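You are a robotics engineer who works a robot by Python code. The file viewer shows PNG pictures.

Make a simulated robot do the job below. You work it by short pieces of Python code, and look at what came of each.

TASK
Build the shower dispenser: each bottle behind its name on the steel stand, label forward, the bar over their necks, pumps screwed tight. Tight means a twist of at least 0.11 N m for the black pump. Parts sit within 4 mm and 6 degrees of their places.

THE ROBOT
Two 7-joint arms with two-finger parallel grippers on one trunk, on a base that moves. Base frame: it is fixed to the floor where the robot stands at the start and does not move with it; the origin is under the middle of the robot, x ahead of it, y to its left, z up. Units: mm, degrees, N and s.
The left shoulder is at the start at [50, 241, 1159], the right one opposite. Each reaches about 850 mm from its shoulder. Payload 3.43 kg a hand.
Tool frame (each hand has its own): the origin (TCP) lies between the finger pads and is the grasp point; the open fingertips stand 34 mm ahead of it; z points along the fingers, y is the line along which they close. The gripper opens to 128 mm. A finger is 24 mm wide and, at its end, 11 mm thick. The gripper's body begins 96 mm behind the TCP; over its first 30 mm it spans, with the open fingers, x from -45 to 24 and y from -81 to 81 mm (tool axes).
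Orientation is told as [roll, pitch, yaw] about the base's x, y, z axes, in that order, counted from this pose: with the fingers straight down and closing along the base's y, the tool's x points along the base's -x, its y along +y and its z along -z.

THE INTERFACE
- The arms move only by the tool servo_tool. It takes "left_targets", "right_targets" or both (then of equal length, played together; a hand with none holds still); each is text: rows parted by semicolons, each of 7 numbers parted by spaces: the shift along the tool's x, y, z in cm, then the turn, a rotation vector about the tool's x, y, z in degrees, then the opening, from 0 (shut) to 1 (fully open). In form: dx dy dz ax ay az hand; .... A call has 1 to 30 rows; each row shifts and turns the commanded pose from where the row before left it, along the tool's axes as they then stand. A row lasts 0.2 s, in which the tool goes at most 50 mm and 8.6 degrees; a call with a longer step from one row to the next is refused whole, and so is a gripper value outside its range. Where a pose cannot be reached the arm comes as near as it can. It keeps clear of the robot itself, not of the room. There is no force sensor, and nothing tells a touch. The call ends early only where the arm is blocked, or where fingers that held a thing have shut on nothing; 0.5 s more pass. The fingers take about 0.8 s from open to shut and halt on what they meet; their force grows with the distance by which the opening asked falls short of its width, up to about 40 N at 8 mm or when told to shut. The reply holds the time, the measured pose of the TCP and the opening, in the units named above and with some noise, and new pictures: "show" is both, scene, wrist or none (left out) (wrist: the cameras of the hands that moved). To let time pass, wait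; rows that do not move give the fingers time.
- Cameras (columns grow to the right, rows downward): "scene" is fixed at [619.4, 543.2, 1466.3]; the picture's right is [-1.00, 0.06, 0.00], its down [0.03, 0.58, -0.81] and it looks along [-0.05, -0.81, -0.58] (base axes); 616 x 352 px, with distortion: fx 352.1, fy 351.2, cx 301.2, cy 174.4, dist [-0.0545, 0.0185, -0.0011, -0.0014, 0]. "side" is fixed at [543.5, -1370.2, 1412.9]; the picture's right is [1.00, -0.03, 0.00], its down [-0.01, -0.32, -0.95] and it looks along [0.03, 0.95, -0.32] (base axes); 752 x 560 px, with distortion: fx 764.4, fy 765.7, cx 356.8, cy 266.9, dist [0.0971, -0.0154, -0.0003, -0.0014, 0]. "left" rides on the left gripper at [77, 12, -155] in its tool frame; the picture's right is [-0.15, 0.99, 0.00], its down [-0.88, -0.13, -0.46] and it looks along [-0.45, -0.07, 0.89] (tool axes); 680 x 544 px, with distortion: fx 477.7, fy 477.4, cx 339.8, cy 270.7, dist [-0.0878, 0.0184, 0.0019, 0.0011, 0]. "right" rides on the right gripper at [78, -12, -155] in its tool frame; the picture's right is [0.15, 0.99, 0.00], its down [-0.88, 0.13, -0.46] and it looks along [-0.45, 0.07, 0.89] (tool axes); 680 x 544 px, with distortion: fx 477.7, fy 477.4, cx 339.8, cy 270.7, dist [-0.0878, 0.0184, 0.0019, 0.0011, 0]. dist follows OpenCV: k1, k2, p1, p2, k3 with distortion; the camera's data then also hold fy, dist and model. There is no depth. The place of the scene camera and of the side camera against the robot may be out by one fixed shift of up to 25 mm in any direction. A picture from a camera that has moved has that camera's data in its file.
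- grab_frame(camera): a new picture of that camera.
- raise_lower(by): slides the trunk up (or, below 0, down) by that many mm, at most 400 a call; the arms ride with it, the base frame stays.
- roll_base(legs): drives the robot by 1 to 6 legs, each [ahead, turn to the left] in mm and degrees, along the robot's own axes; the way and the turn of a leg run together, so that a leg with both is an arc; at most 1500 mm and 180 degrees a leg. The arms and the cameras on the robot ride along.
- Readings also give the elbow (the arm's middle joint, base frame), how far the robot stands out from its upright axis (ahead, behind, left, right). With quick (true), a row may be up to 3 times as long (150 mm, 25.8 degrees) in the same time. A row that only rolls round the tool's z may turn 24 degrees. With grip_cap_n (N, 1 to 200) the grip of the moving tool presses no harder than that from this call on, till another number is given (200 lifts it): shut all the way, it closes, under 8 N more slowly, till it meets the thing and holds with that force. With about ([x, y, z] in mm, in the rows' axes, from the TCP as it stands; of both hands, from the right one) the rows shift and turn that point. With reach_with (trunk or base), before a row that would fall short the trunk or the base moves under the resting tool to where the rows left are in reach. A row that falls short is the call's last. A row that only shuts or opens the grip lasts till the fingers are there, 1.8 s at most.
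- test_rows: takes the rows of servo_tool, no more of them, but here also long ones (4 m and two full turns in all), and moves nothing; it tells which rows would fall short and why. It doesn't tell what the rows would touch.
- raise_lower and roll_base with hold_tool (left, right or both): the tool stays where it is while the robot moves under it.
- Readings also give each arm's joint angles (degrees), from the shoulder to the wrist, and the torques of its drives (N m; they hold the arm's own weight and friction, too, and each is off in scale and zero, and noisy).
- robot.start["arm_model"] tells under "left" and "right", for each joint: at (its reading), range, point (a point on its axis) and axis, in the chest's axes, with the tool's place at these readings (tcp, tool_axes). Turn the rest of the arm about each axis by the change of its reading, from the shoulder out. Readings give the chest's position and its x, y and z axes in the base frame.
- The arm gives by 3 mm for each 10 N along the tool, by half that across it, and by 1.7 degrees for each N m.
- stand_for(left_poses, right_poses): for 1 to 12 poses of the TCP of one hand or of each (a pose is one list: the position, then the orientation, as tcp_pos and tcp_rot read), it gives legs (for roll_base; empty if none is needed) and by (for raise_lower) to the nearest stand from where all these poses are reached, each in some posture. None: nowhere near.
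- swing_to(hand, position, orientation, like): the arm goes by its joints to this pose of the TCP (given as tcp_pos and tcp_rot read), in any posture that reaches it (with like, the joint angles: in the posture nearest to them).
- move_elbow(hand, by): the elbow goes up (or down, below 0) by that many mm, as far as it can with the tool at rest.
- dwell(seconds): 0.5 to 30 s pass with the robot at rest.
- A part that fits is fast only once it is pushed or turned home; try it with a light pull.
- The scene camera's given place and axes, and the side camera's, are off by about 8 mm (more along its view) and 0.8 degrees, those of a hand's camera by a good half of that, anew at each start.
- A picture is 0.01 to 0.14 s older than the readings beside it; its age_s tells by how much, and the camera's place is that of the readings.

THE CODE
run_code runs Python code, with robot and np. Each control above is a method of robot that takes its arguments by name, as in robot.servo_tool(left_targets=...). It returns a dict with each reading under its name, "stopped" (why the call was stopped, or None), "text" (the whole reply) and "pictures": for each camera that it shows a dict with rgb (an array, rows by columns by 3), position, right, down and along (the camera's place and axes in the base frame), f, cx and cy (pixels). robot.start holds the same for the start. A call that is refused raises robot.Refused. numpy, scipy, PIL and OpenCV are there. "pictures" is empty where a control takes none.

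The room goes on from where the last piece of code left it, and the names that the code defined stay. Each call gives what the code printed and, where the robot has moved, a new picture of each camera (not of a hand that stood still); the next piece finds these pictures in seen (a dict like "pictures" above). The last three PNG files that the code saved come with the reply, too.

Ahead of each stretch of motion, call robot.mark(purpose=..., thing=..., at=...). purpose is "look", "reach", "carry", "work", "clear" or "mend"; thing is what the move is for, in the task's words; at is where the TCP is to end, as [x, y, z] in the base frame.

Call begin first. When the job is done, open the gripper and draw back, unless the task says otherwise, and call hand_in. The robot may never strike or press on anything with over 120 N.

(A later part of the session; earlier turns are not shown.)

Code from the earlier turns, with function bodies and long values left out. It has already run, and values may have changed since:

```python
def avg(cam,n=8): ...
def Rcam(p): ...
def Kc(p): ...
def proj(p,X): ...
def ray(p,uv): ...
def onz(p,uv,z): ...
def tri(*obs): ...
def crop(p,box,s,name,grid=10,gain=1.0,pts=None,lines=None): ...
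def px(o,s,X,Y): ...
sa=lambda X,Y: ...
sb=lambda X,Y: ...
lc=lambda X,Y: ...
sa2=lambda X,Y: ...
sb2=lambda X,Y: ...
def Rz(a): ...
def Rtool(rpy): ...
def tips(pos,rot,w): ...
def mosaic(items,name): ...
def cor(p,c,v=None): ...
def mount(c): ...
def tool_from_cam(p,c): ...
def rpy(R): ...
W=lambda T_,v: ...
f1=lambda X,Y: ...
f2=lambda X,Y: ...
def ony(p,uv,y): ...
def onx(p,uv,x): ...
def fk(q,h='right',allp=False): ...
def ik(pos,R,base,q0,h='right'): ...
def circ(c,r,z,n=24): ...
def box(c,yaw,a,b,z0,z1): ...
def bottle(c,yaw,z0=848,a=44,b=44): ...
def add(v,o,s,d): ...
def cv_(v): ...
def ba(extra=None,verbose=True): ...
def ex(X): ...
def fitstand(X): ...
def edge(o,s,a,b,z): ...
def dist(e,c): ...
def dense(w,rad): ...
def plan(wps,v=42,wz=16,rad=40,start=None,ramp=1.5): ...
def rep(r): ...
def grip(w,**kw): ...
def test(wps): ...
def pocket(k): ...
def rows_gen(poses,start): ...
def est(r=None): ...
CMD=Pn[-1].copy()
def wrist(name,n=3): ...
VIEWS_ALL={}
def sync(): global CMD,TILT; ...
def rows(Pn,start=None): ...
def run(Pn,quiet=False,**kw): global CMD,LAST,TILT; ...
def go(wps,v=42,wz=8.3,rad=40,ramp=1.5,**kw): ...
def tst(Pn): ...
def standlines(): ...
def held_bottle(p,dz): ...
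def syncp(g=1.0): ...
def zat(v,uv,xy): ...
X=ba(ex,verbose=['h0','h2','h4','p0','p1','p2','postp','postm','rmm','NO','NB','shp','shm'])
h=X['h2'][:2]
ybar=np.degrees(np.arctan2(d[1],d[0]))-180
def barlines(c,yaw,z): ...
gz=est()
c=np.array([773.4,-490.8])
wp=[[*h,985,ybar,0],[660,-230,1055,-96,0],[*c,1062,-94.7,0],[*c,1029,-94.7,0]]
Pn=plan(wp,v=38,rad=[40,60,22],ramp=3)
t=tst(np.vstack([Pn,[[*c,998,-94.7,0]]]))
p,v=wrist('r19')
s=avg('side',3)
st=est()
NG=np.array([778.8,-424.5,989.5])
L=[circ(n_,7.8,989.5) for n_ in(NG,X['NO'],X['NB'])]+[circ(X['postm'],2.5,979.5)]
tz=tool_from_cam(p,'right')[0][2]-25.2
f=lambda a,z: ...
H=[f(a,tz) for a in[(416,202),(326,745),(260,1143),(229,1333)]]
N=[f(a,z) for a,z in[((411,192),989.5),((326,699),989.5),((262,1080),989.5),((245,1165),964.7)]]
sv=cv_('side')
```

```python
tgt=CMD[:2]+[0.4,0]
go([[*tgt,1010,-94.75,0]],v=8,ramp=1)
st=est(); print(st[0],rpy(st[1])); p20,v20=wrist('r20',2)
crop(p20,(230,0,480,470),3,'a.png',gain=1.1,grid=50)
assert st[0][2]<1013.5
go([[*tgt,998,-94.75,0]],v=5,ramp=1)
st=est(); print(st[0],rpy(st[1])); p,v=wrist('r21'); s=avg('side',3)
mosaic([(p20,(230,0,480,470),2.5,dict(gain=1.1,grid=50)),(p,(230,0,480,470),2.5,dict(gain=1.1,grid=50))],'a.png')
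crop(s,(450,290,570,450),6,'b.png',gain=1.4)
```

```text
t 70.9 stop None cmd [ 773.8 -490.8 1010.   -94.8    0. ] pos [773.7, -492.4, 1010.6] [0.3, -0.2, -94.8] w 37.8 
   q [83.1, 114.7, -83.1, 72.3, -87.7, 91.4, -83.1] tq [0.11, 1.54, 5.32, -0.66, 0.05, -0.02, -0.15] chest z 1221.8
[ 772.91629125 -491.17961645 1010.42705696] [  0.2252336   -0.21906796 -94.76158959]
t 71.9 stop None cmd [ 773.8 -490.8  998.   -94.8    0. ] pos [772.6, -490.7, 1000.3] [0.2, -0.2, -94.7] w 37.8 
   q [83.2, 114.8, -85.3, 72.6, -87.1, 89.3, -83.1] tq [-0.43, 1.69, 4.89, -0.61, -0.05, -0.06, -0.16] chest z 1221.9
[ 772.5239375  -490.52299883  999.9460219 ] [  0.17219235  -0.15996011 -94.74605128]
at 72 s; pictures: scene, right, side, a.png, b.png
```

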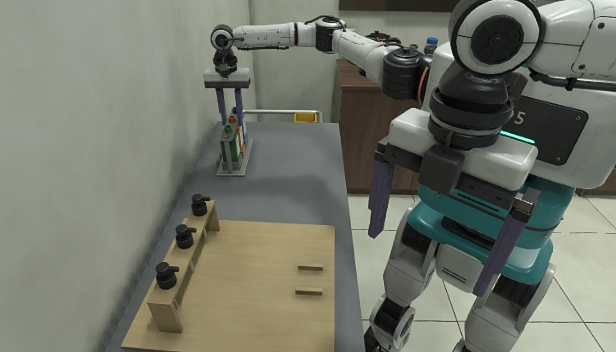

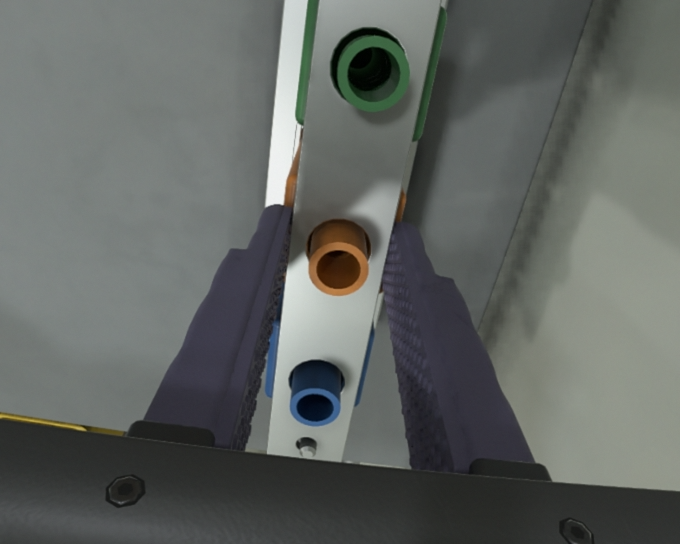

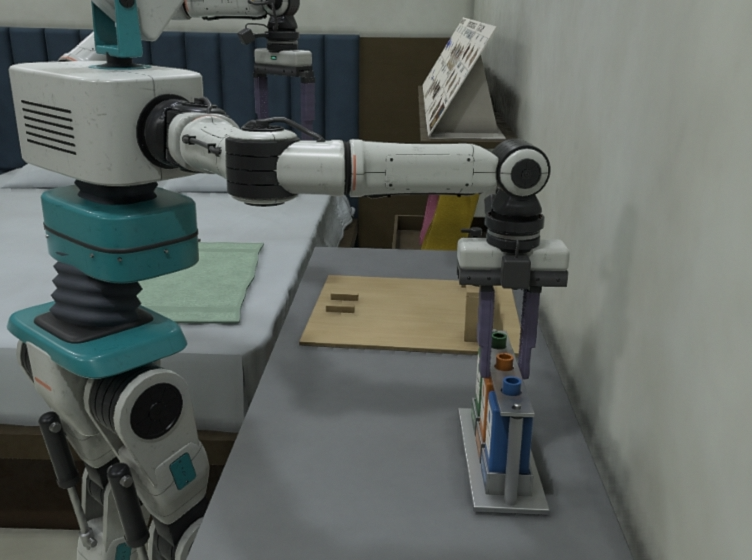

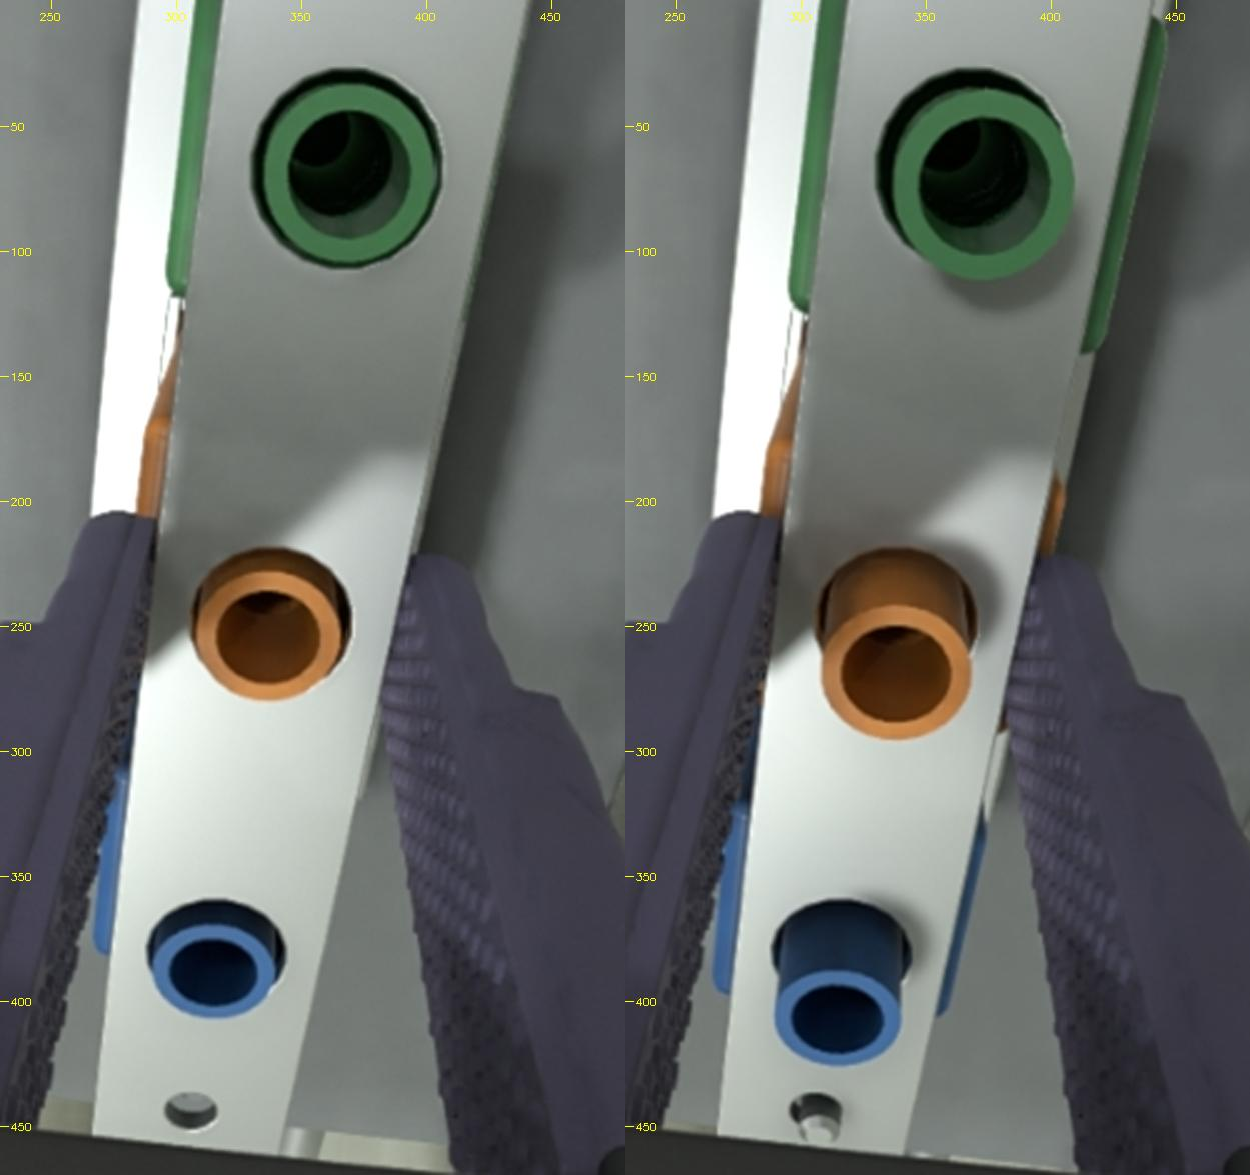

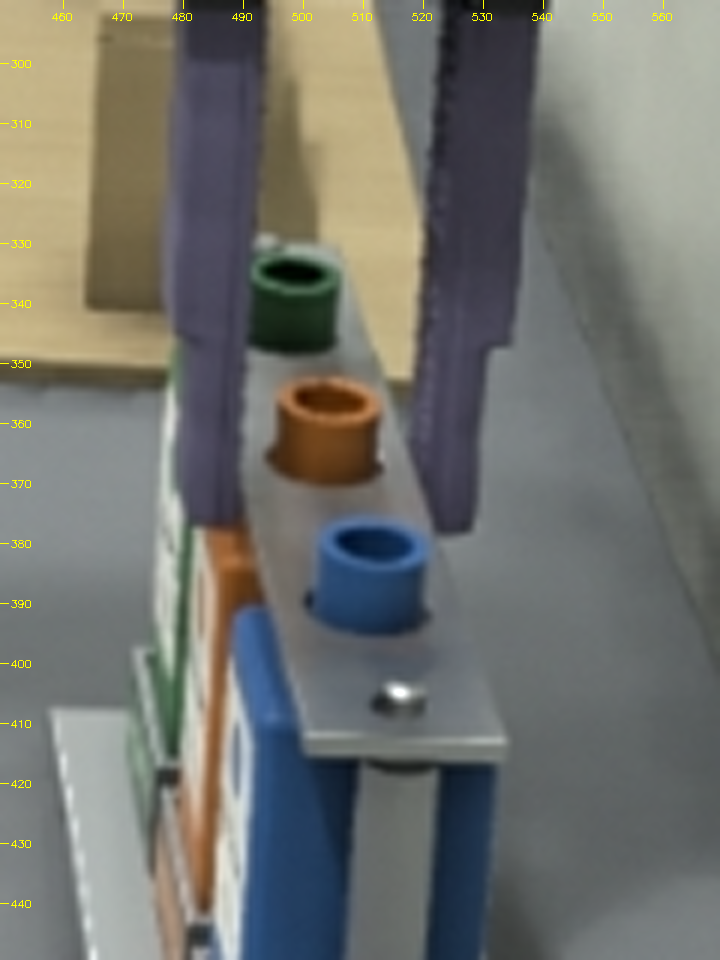

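```python
v=cv_('r14'); f=lambda a:px((100,40),2.5,*a)
u=X['p1'][:2]-v['position'][:2]; u/=np.linalg.norm(u)
print('tube end',zat(v,f((557,642)),X['p1'][:2]-3*u),'collar bottom',zat(v,f((546,767)),X['p1'][:2]-17*u),'collar top',zat(v,f((545,825)),X['p1'][:2]-17*u),'head bottom',zat(v,f((545,875)),X['p1'][:2]-12*u))
nz=onz(v,f((484,853)),986)-X['p1']; print('nozzle',nz,np.linalg.norm(nz[:2]),np.degrees(np.arctan2(nz[1],nz[0])))
v=cv_('r4'); print('tube end',zat(v,px((100,80),2.5,1260,320),X['p1'][:2]),zat(v,px((100,80),2.5,1219,628),X['p0'][:2]))
go([[*tgt,996,-94.75,0]],v=5,ramp=0.5)
robot.mark(purpose='clear',thing='bar',at=[*tgt,1060])
grip(56)
pp=X['p0'][:2]
robot.mark(purpose='reach',thing='first pump',at=[*pp,984])
wp=[[*tgt,1062,-94.7,56],[795,-300,1070,-55,56],[*pp,1065,-8.3,56],[*pp,1030,-8.3,56]]
Pn=plan(wp,rad=[25,60,22],ramp=2.5); t=tst(Pn); assert t.startswith('every'),t
run(Pn); p,v=wrist('r22'); s=avg('side',3); st=est(); print(st[0],rpy(st[1]),tool_from_cam(p,'right')[0])
def pumplines(c,z0): return [circ(c,17,z0),circ(c,17,z0+21),circ(c,11.8,z0+46)]
crop(p,(200,100,500,350),4,'a.png',gain=1.8,grid=50,lines=[proj(v,l) for l in pumplines(pp,941.8)])
crop(s,(450,290,570,450),6,'b.png',gain=1.4)
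```

```text
tube end [827.07415303   8.51579234 862.92157114] collar bottom [815.23451915  16.00416697 944.58027109] collar top [815.65014827  16.61319287 965.78570544] head bottom [820.22135813  14.45329898 976.32731795]
nozzle [-27.85073992   3.89782672  -1.76495696] 28.122175723595088 172.03296595712624
tube end [830.11931008   7.60773401 859.43564637] [815.00780098 -90.57786971 862.18688971]
t 72.3 stop None cmd [ 773.8 -490.8  996.   -94.8    0. ] pos [772.7, -490.8, 1000.2] [0.2, -0.1, -94.7] w 37.8 
   q [83.1, 114.6, -85.3, 72.3, -87.0, 89.3, -83.2] tq [-1.0, 1.16, 4.21, -0.68, 0.06, 0.12, -0.09] chest z 1221.4
t 73.1 stop None cmd [ 773.8 -490.8  996.   -94.8   56. ] pos [772.8, -492.0, 996.4] [-0.1, -0.2, -94.7] w 55.7 
   q [83.1, 114.6, -85.7, 72.3, -86.9, 89.1, -83.2] tq [-0.22, 2.22, 4.67, -0.3, -0.04, -0.1, -0.08] chest z 1221.2
t 76.6 stop None cmd [ 815.   -90.6 1030.    -8.3   56. ] pos [812.4, -90.2, 1030.5] [-0.3, -0.1, -8.5] w 55.7 
   q [80.2, 71.2, -69.0, 84.0, -94.7, 101.6, -115.7] tq [8.18, 2.23, 4.92, 0.14, -0.02, -0.09, -0.1] chest z 1220.5
[ 813.2429939   -89.85504213 1029.86202505] [-0.36171021 -0.12553861 -8.43926867] [ 814.0859878   -89.51008426 1029.22405011]
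at 77 s; pictures: scene, right, side, a.png, b.png
```

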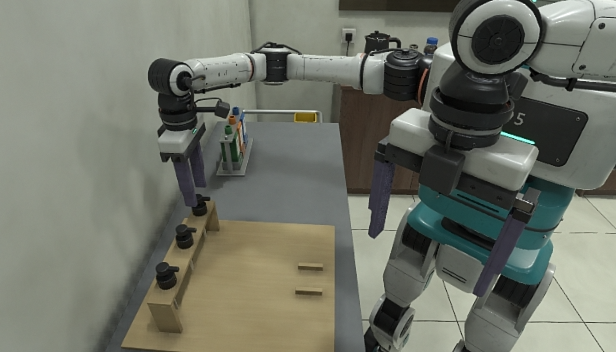

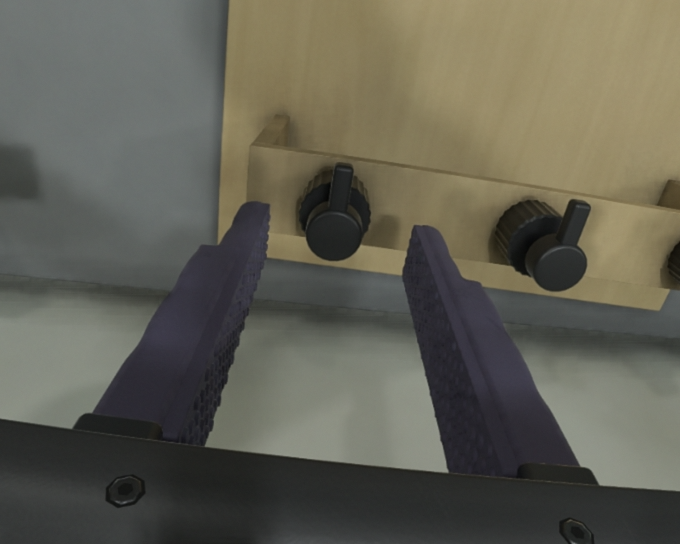

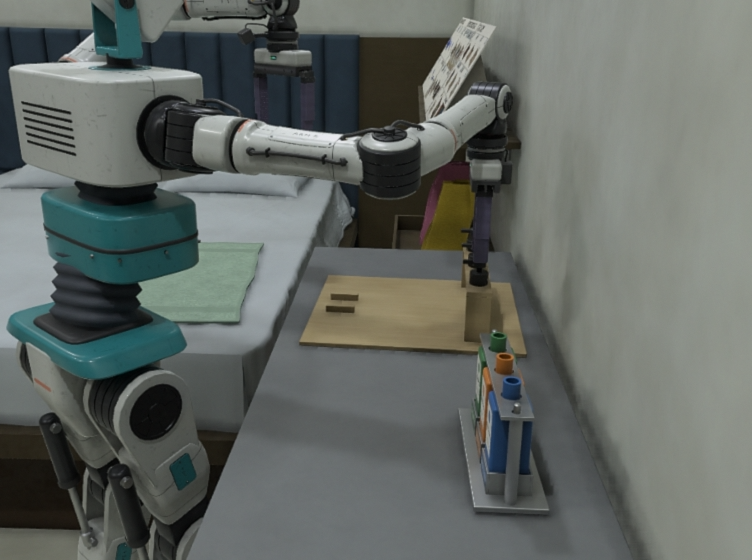

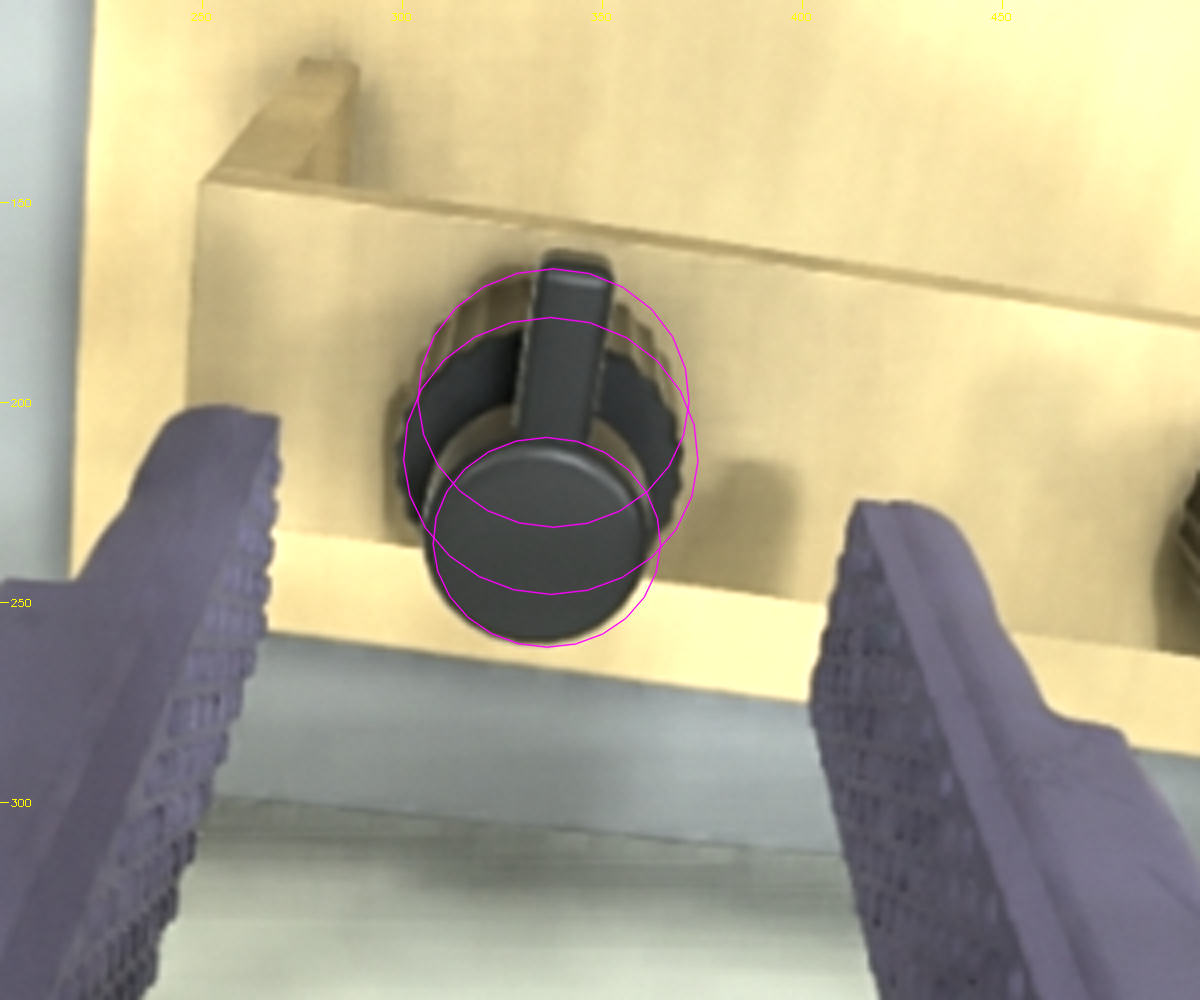

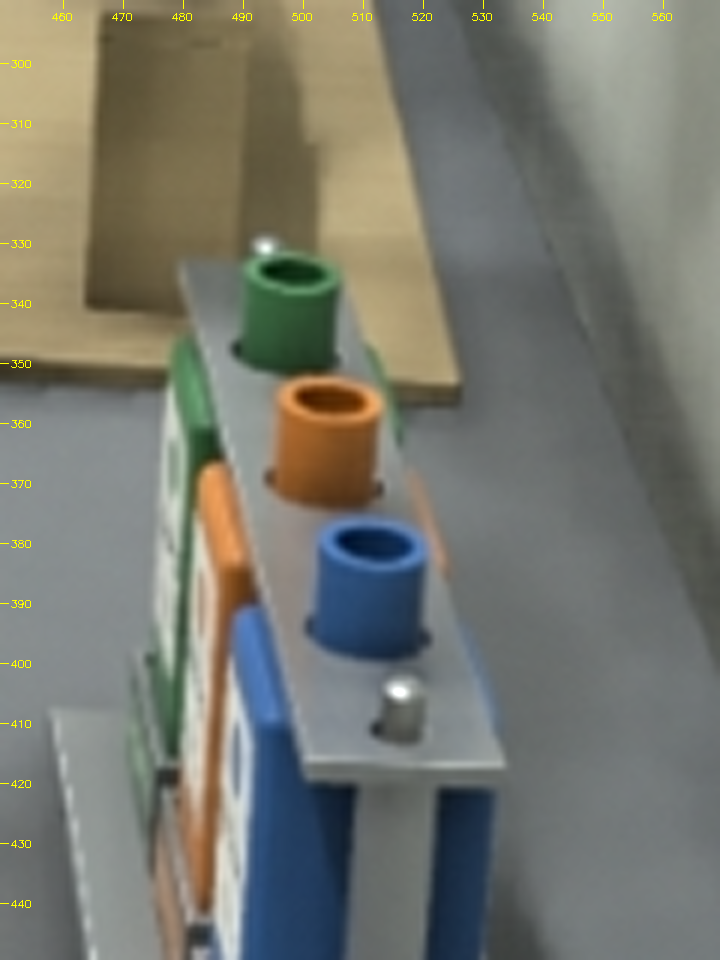

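```python
tc=tool_from_cam(p,'right')[0]; pc=onz(v,px((200,100),4,537,538),987.3); dlt=(pc-tc)[:2]; print(dlt)
print('p1',onz(v,(560.5,267.5),987.3))
sync(); pp=CMD[:2]+dlt
go([[*pp,985,-8.3,48]],v=16)
grip(0,grip_cap_n=15); gz=est(); print('grasp',gz[0],rpy(gz[1]))
p,v=wrist('r23')
def held_pump(p,z0=-43,off=(0,0)):
    t=tool_from_cam(p,'right')
    return [t[0]+(l@np.diag([1,1,-1]))@t[1].T for l in [circ(off,17,z0),circ(off,17,z0+23),circ(off,11.8,z0+45.5),circ(off,3,z0-81)]]
crop(p,(220,150,460,370),4,'a.png',gain=1.8,grid=50,lines=[proj(v,l) for l in held_pump(p,942-gz[0][2])])
nB=np.array([767.1,-556.6])
for zc in(1085,1100,1135):
  for xm in(720,770):
    wp=[[*pp,zc,-8.3,0],[xm+10,-290,zc,-20,0],[xm-30,-480,1135,-27,0],[*nB,1135,-27,0],[*nB,1124,-27,0]]
    Pn=plan(wp,v=40,rad=[14,60,30,8],ramp=2.5); print(zc,xm,len(Pn),tst(np.vstack([Pn,[[*nB,1012,-27,0],[*nB,1012,-180,0],[*nB,1012,-350,0]]])))
```

```text
[ 0.42234392 -2.0283725 ]
p1 [829.24162438   6.83041042 987.3       ]
t 77.8 stop None cmd [813.7 -91.9 985.   -8.3  48. ] pos [813.7, -92.4, 983.1] [0.2, -0.1, -8.5] w 48.3 
   q [74.8, 72.6, -70.4, 85.1, -94.9, 94.5, -115.8] tq [8.19, 2.54, 4.96, -0.04, -0.05, -0.07, -0.06] chest z 1220.5
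t 79.9 stop None cmd [813.7 -91.9 985.   -8.3   0. ] pos [813.8, -92.3, 983.1] [0.1, -0.1, -8.1] w 32.3 
   q [74.8, 72.6, -70.4, 85.1, -94.9, 94.5, -116.3] tq [8.12, 2.7, 4.9, 0.14, -0.02, -0.01, -0.11] chest z 1220.5
grasp [814.43288213 -91.94777269 984.30725376] [ 0.11532897 -0.0824241  -7.94930384]
1085 720 19 every row is in reach
1085 770 18 every row is in reach
1100 720 19 every row is in reach
1100 770 18 every row is in reach
1135 720 20 right hand would fall short: row 9, 10, 11, 12, 13, 14, 15, 16, 17, 18, 19, 20, 21, 22, 23 (row 9: joint 1, 6 at its end (1 is at the shoulder); short
1135 770 19 right hand would fall short: row 9, 10, 11, 12, 13, 14, 15, 16, 17, 18, 19, 20, 21, 22 (row 9: joint 1, 3, 6 at its end (1 is at the shoulder); short
at 80 s; pictures: scene, right, side, a.png
```

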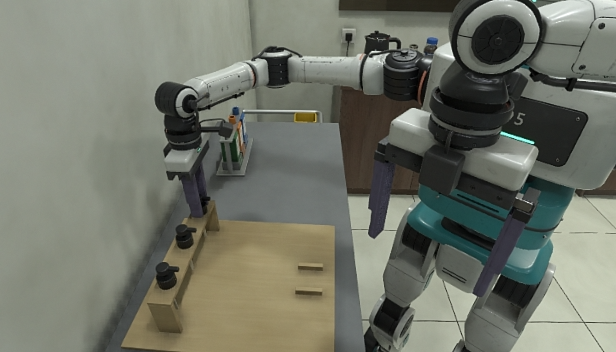

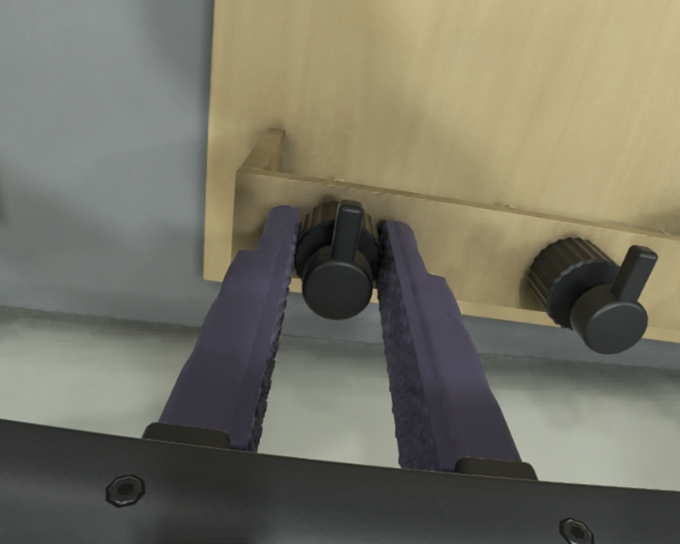

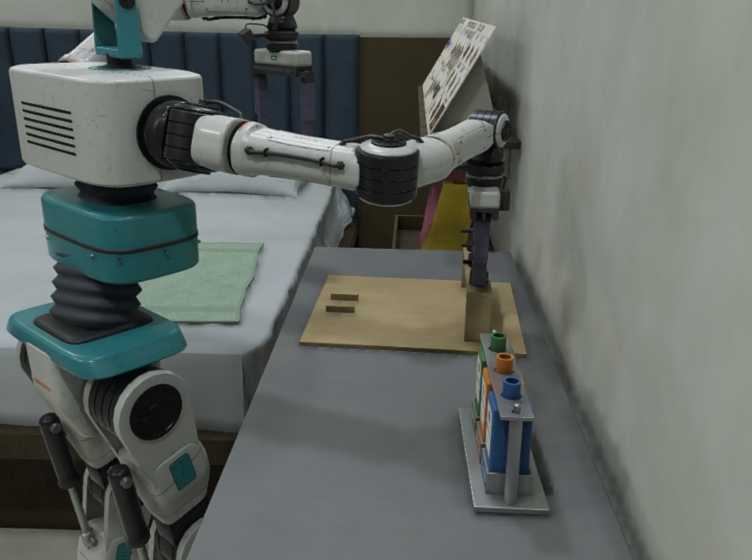

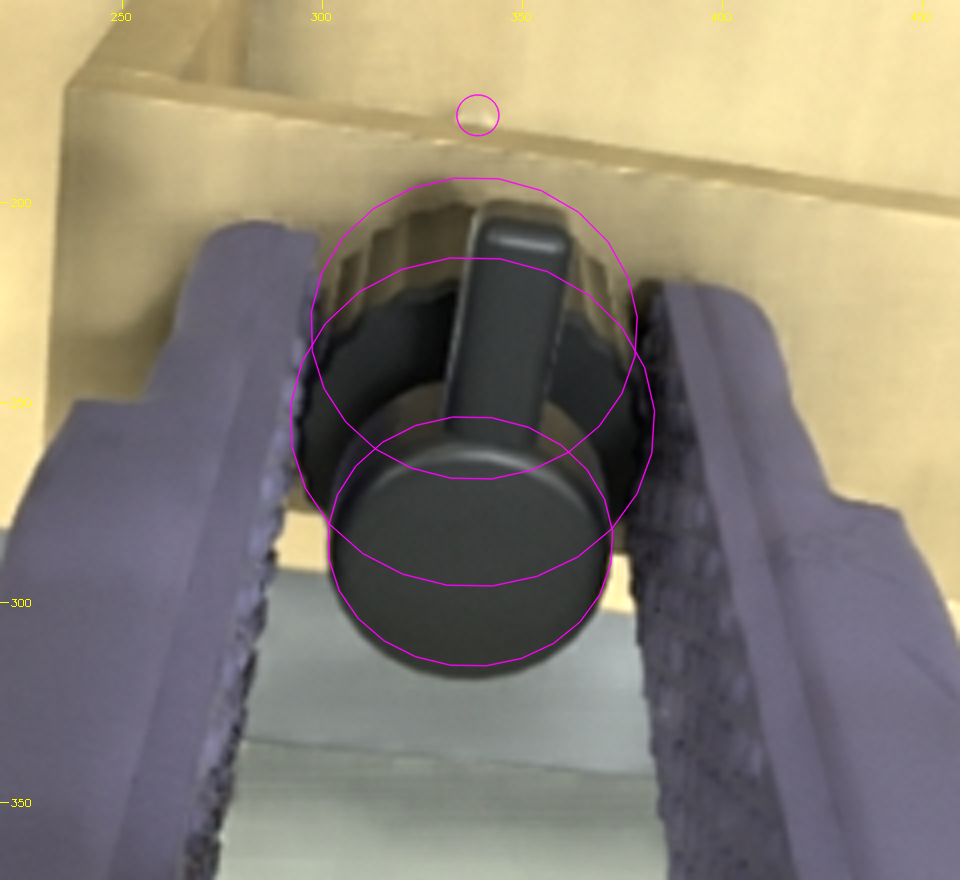

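```python
robot.mark(purpose='carry',thing='first pump',at=[*nB,1015])
wp=[[*pp,1090,-8.3,0],[765,-290,1088,-20,0],[735,-480,1135,-27,0],[*nB,1136,-27,0],[*nB,1122,-27,0]]
Pn=plan(wp,v=38,rad=[14,60,30,8],ramp=2.5); t=tst(np.vstack([Pn,[[*nB,1012,-27,0],[*nB,1012,-180,0],[*nB,1012,-350,0]]])); assert t.startswith('every'),t
print(Pn[:6].round())
assert np.linalg.norm(Pn[Pn[:,2]<1072][:,:2]-pp,axis=1).max()<1 
i=np.argmax(Pn[:,2]>=1072); a,b_=Pn[i-1],Pn[i]; dev=np.linalg.norm((a+(b_-a)*(1068-a[2])/(b_[2]-a[2]))[:2]-pp); print('dev',dev)
if dev>1: Pn=np.vstack([Pn[:i],[[*pp,1072,-8.3,0]],Pn[i:]])
run(Pn); p,v=wrist('r24'); s=avg('side',4); st=est(); print(st[0],rpy(st[1]),tool_from_cam(p,'right')[0])
L=held_pump(p,-41.5,(-1.2,0))+[circ(n_,7.8,989.5) for n_ in(NG,X['NO'],X['NB'])]
crop(p,(220,90,460,340),4,'a.png',gain=1.5,grid=50,lines=[proj(v,l) for l in L])
crop(s,(460,250,570,420),6,'b.png',gain=1.5,lines=[proj(cv_('side'),l) for l in L])
```

```text
[[ 814.  -92.  992.   -8.    0.]
 [ 814.  -92. 1014.   -8.    0.]
 [ 814.  -92. 1049.   -8.    0.]
 [ 813.  -94. 1085.   -8.    0.]
 [ 805. -127. 1090.  -10.    0.]
 [ 797. -162. 1089.  -12.    0.]]
dev 1.112659430402818
t 84.4 stop None cmd [ 767.1 -556.6 1122.   -27.     0. ] pos [768.7, -556.3, 1119.6] [-0.2, 0.0, -26.7] w 32.3 
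   q [53.5, 114.3, -53.8, 49.8, -80.6, 100.8, -168.0] tq [-0.44, 9.78, 3.51, -0.88, 0.03, -0.06, -0.09] chest z 1220.2
[ 769.04283278 -556.38099852 1119.78085654] [-1.82818649e-01  2.10240546e-03 -2.67068718e+01] [ 769.38566556 -556.46199705 1119.96171307]
at 84 s; pictures: scene, right, side, a.png, b.png
```

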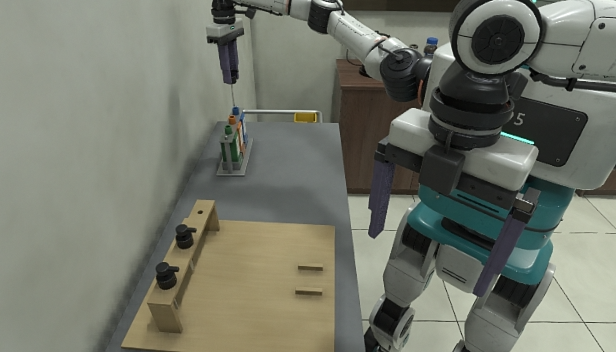

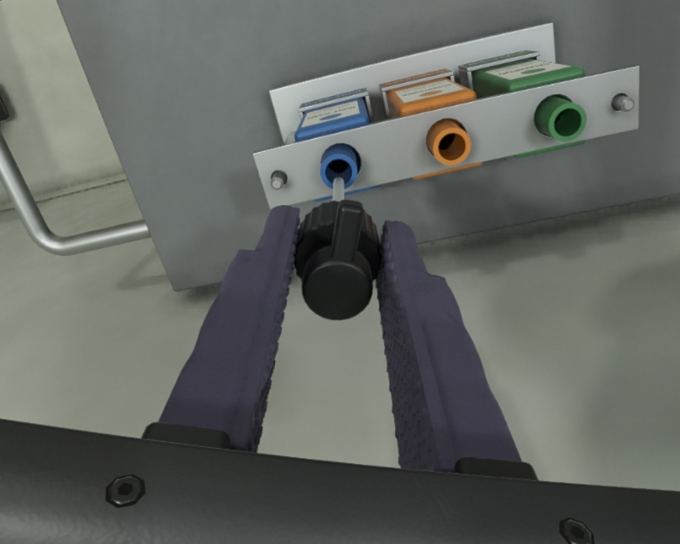

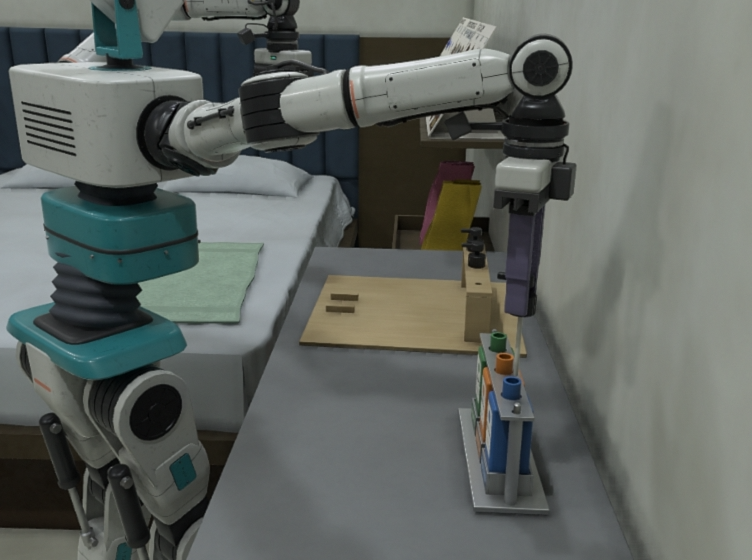

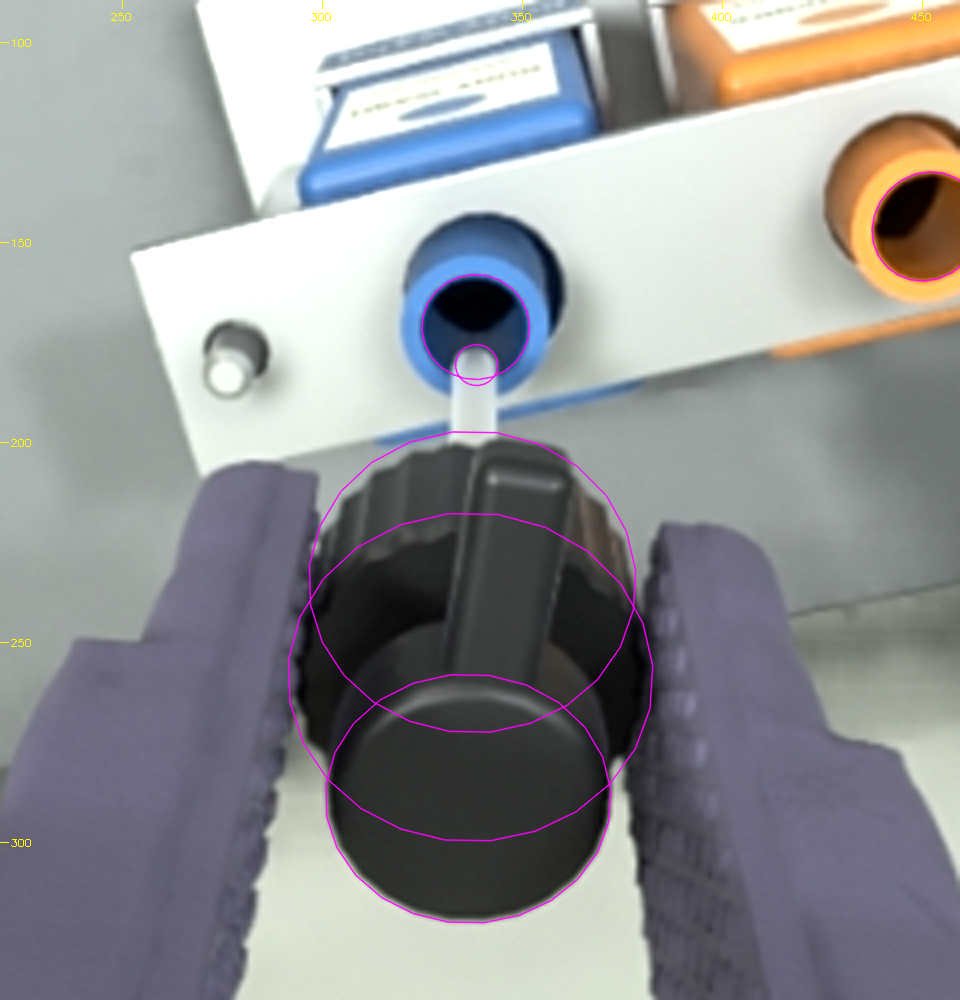

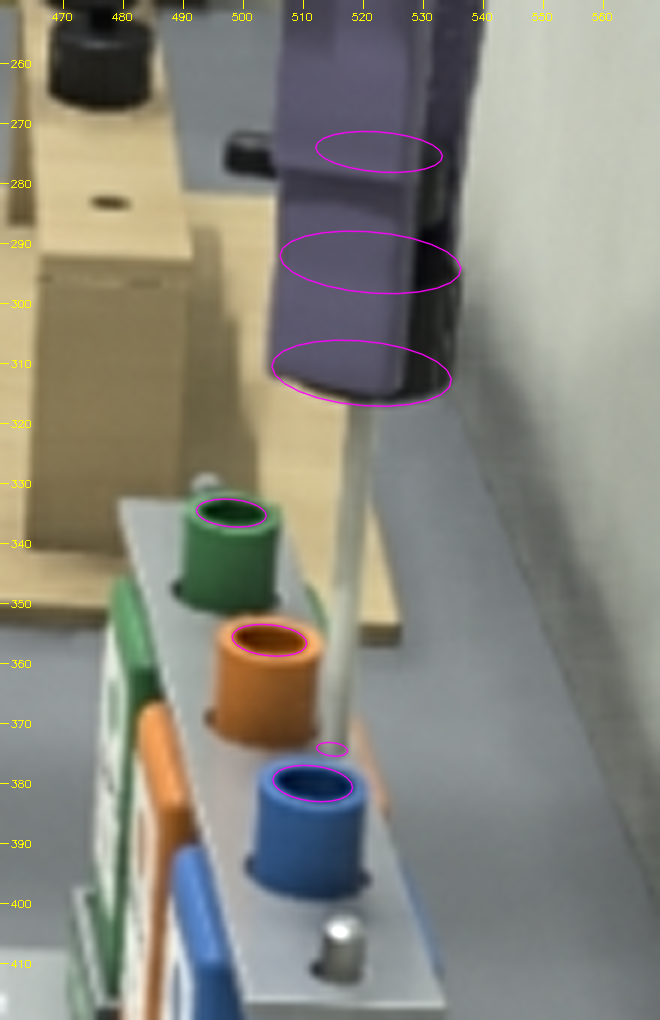

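```python
tgt=CMD[:2]+[-3.0,0.6]
Pn=plan([[*tgt,1115,-27,0],[*tgt,1036,-27,0]],v=22,rad=3,ramp=2); t=tst(Pn); assert t.startswith('every'),t
run(Pn)
def look(name,z0=-41.5,off=(-1.2,0),box_=(460,290,570,430)):
    p,v=wrist(name,2); s=avg('side',4); st=est(); print(st[0].round(1),rpy(st[1]).round(2),'cam',tool_from_cam(p,'right')[0].round(1))
    L=held_pump(p,z0,off)+[circ(n_,10.6,989.5) for n_ in(NG,X['NO'],X['NB'])]
    mosaic([(p,(220,130,480,360),4,dict(gain=1.5,grid=50,lines=[proj(v,l) for l in L])),(s,box_,6,dict(gain=1.8,lines=[proj(cv_('side'),l) for l in L[:1]]))],'a.png')
    VIEWS_ALL['s'+name]=s
    return p,v,s
p,v,s=look('r25')
```

```text
t 86.0 stop None cmd [ 764.1 -556.  1036.   -27.     0. ] pos [765.4, -556.9, 1034.0] [0.4, 0.4, -26.9] w 32.3 
   q [64.0, 115.4, -75.7, 57.5, -75.3, 88.2, -165.7] tq [-1.29, 6.52, 4.24, -1.41, -0.02, 0.15, -0.15] chest z 1220.2
[ 765.1 -556.6 1034.1] [  0.37   0.32 -26.93] cam [ 764.7 -556.3 1034.2]
at 86 s; pictures: scene, right, side, a.png
```

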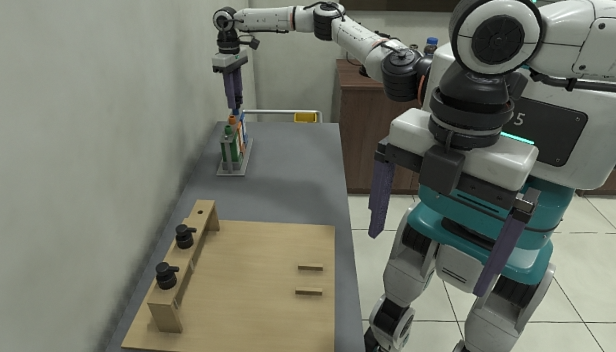

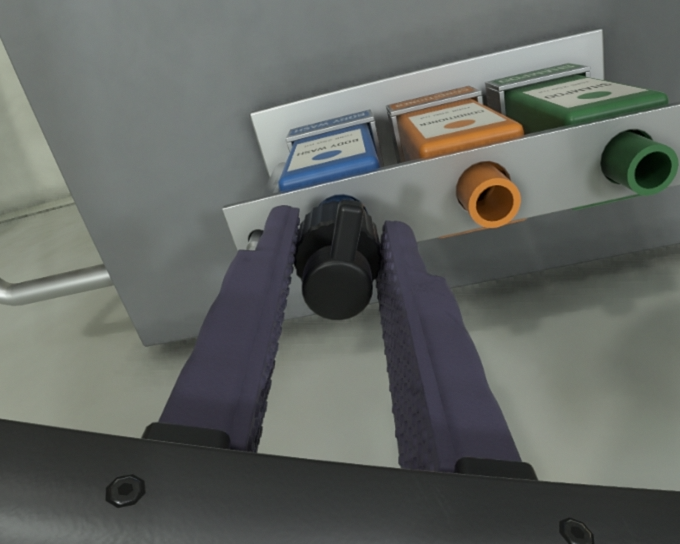

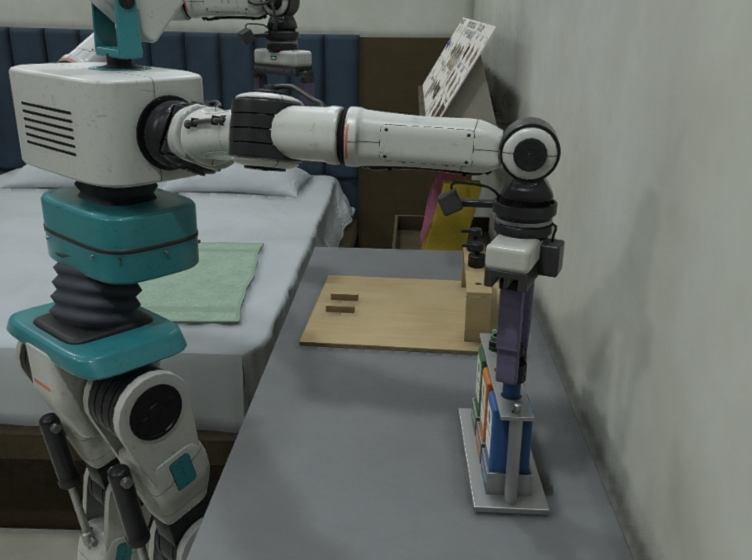

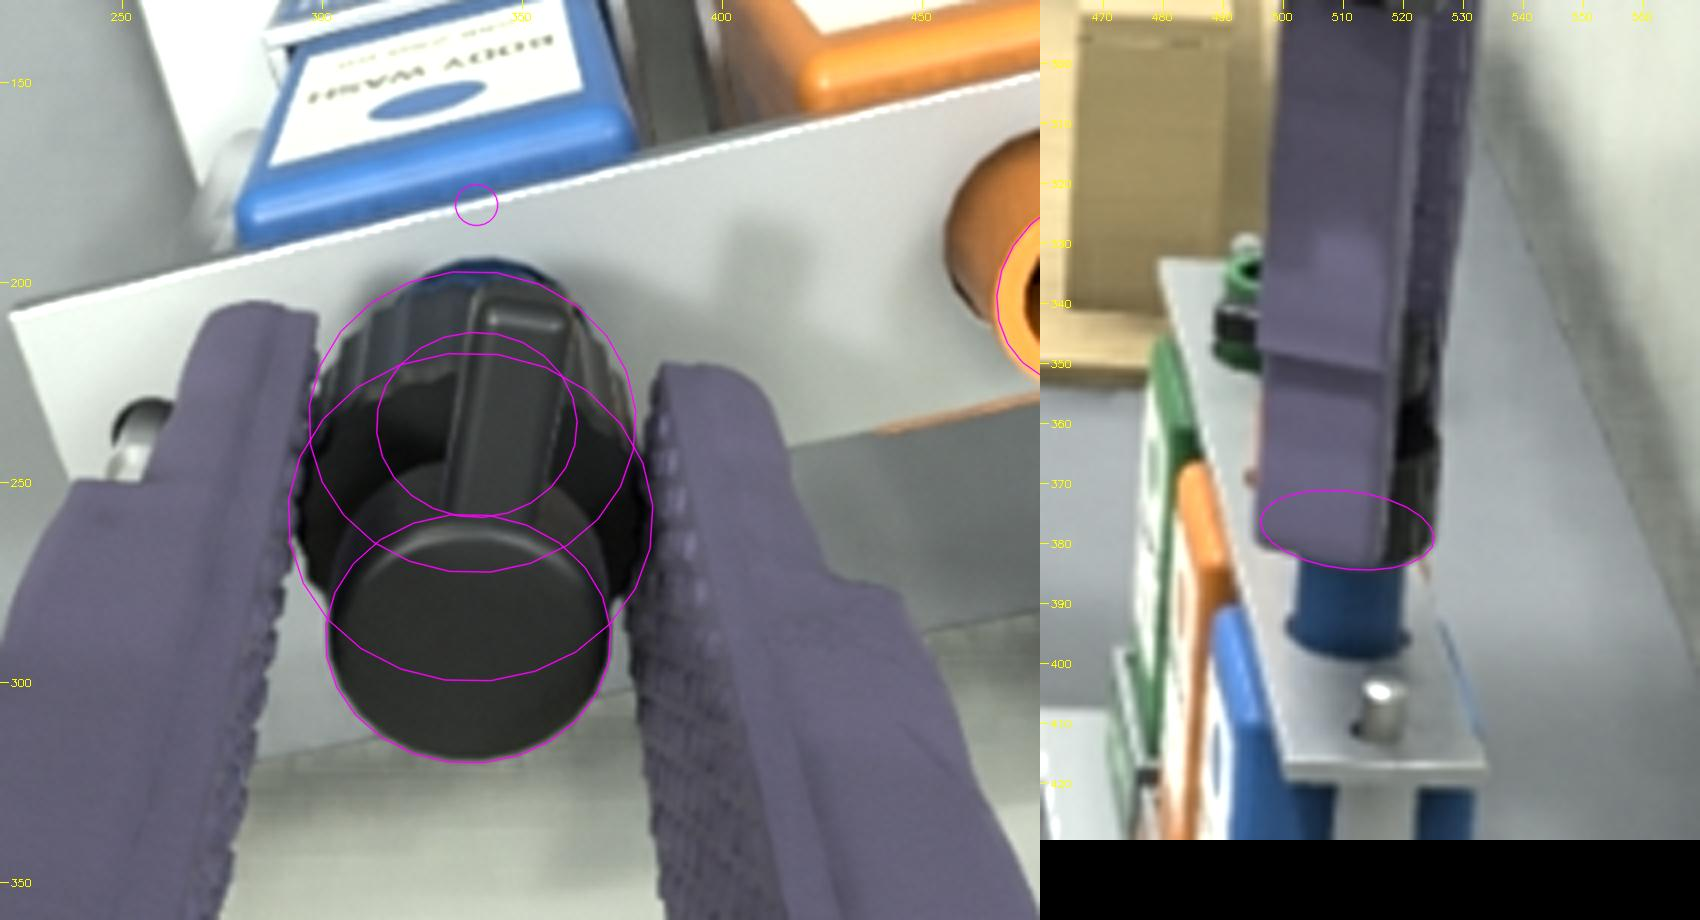

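```python
tgt=CMD[:2]+[0.8,0.2]; TILT=np.array([0.3,0.25])
def lower(zs,z_off,thr=1.8):
    for z in zs:
        go([[*CMD[:2],z,*CMD[3:]]],v=6,ramp=0.6); st=est(); lag=st[0][2]-z-z_off; print('   lag',lag.round(1),st[0].round(1),rpy(st[1]).round(2))
        if lag>thr: break
go([[*tgt,1027,-27,0]],v=6,ramp=0.6); st=est(); print(st[0])
if st[0][2]<1027: lower([1022,1018],-1.9)
p,v,s=look('r26')
```

```text
t 87.0 stop None cmd [ 764.9 -555.8 1027.   -27.     0. ] pos [767.1, -557.6, 1025.3] [-0.1, 0.1, -27.0] w 32.3 
   q [64.2, 115.1, -77.3, 57.7, -75.3, 86.8, -165.4] tq [-0.91, 7.27, 4.23, -1.28, -0.07, -0.05, -0.12] chest z 1220.1
[ 767.06200191 -557.395587   1026.00244732]
t 87.8 stop None cmd [ 764.9 -555.8 1022.   -27.     0. ] pos [765.9, -557.0, 1020.2] [0.0, 0.1, -27.0] w 32.3 
   q [64.5, 115.0, -78.2, 57.9, -75.0, 86.1, -165.4] tq [-0.81, 6.6, 3.97, -1.48, -0.11, -0.05, -0.1] chest z 1220.2
   lag 0.0 [ 765.8 -556.4 1020.1] [ 1.0e-02  9.0e-02 -2.7e+01]
t 88.8 stop None cmd [ 764.9 -555.8 1018.   -27.     0. ] pos [765.5, -556.8, 1019.9] [0.0, -0.1, -27.0] w 32.3 
   q [64.6, 115.0, -78.5, 58.0, -74.9, 85.7, -165.3] tq [-1.36, 5.34, 3.03, -1.05, 0.05, -0.3, -0.13] chest z 1220.1
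   lag 4.5 [ 765.8 -556.3 1020.6] [  0.03  -0.17 -27.04]
[ 765.8 -556.3 1020.6] [  0.03  -0.17 -27.04] cam [ 766.2 -555.8 1021.3]
at 89 s; pictures: scene, right, side, a.png
```

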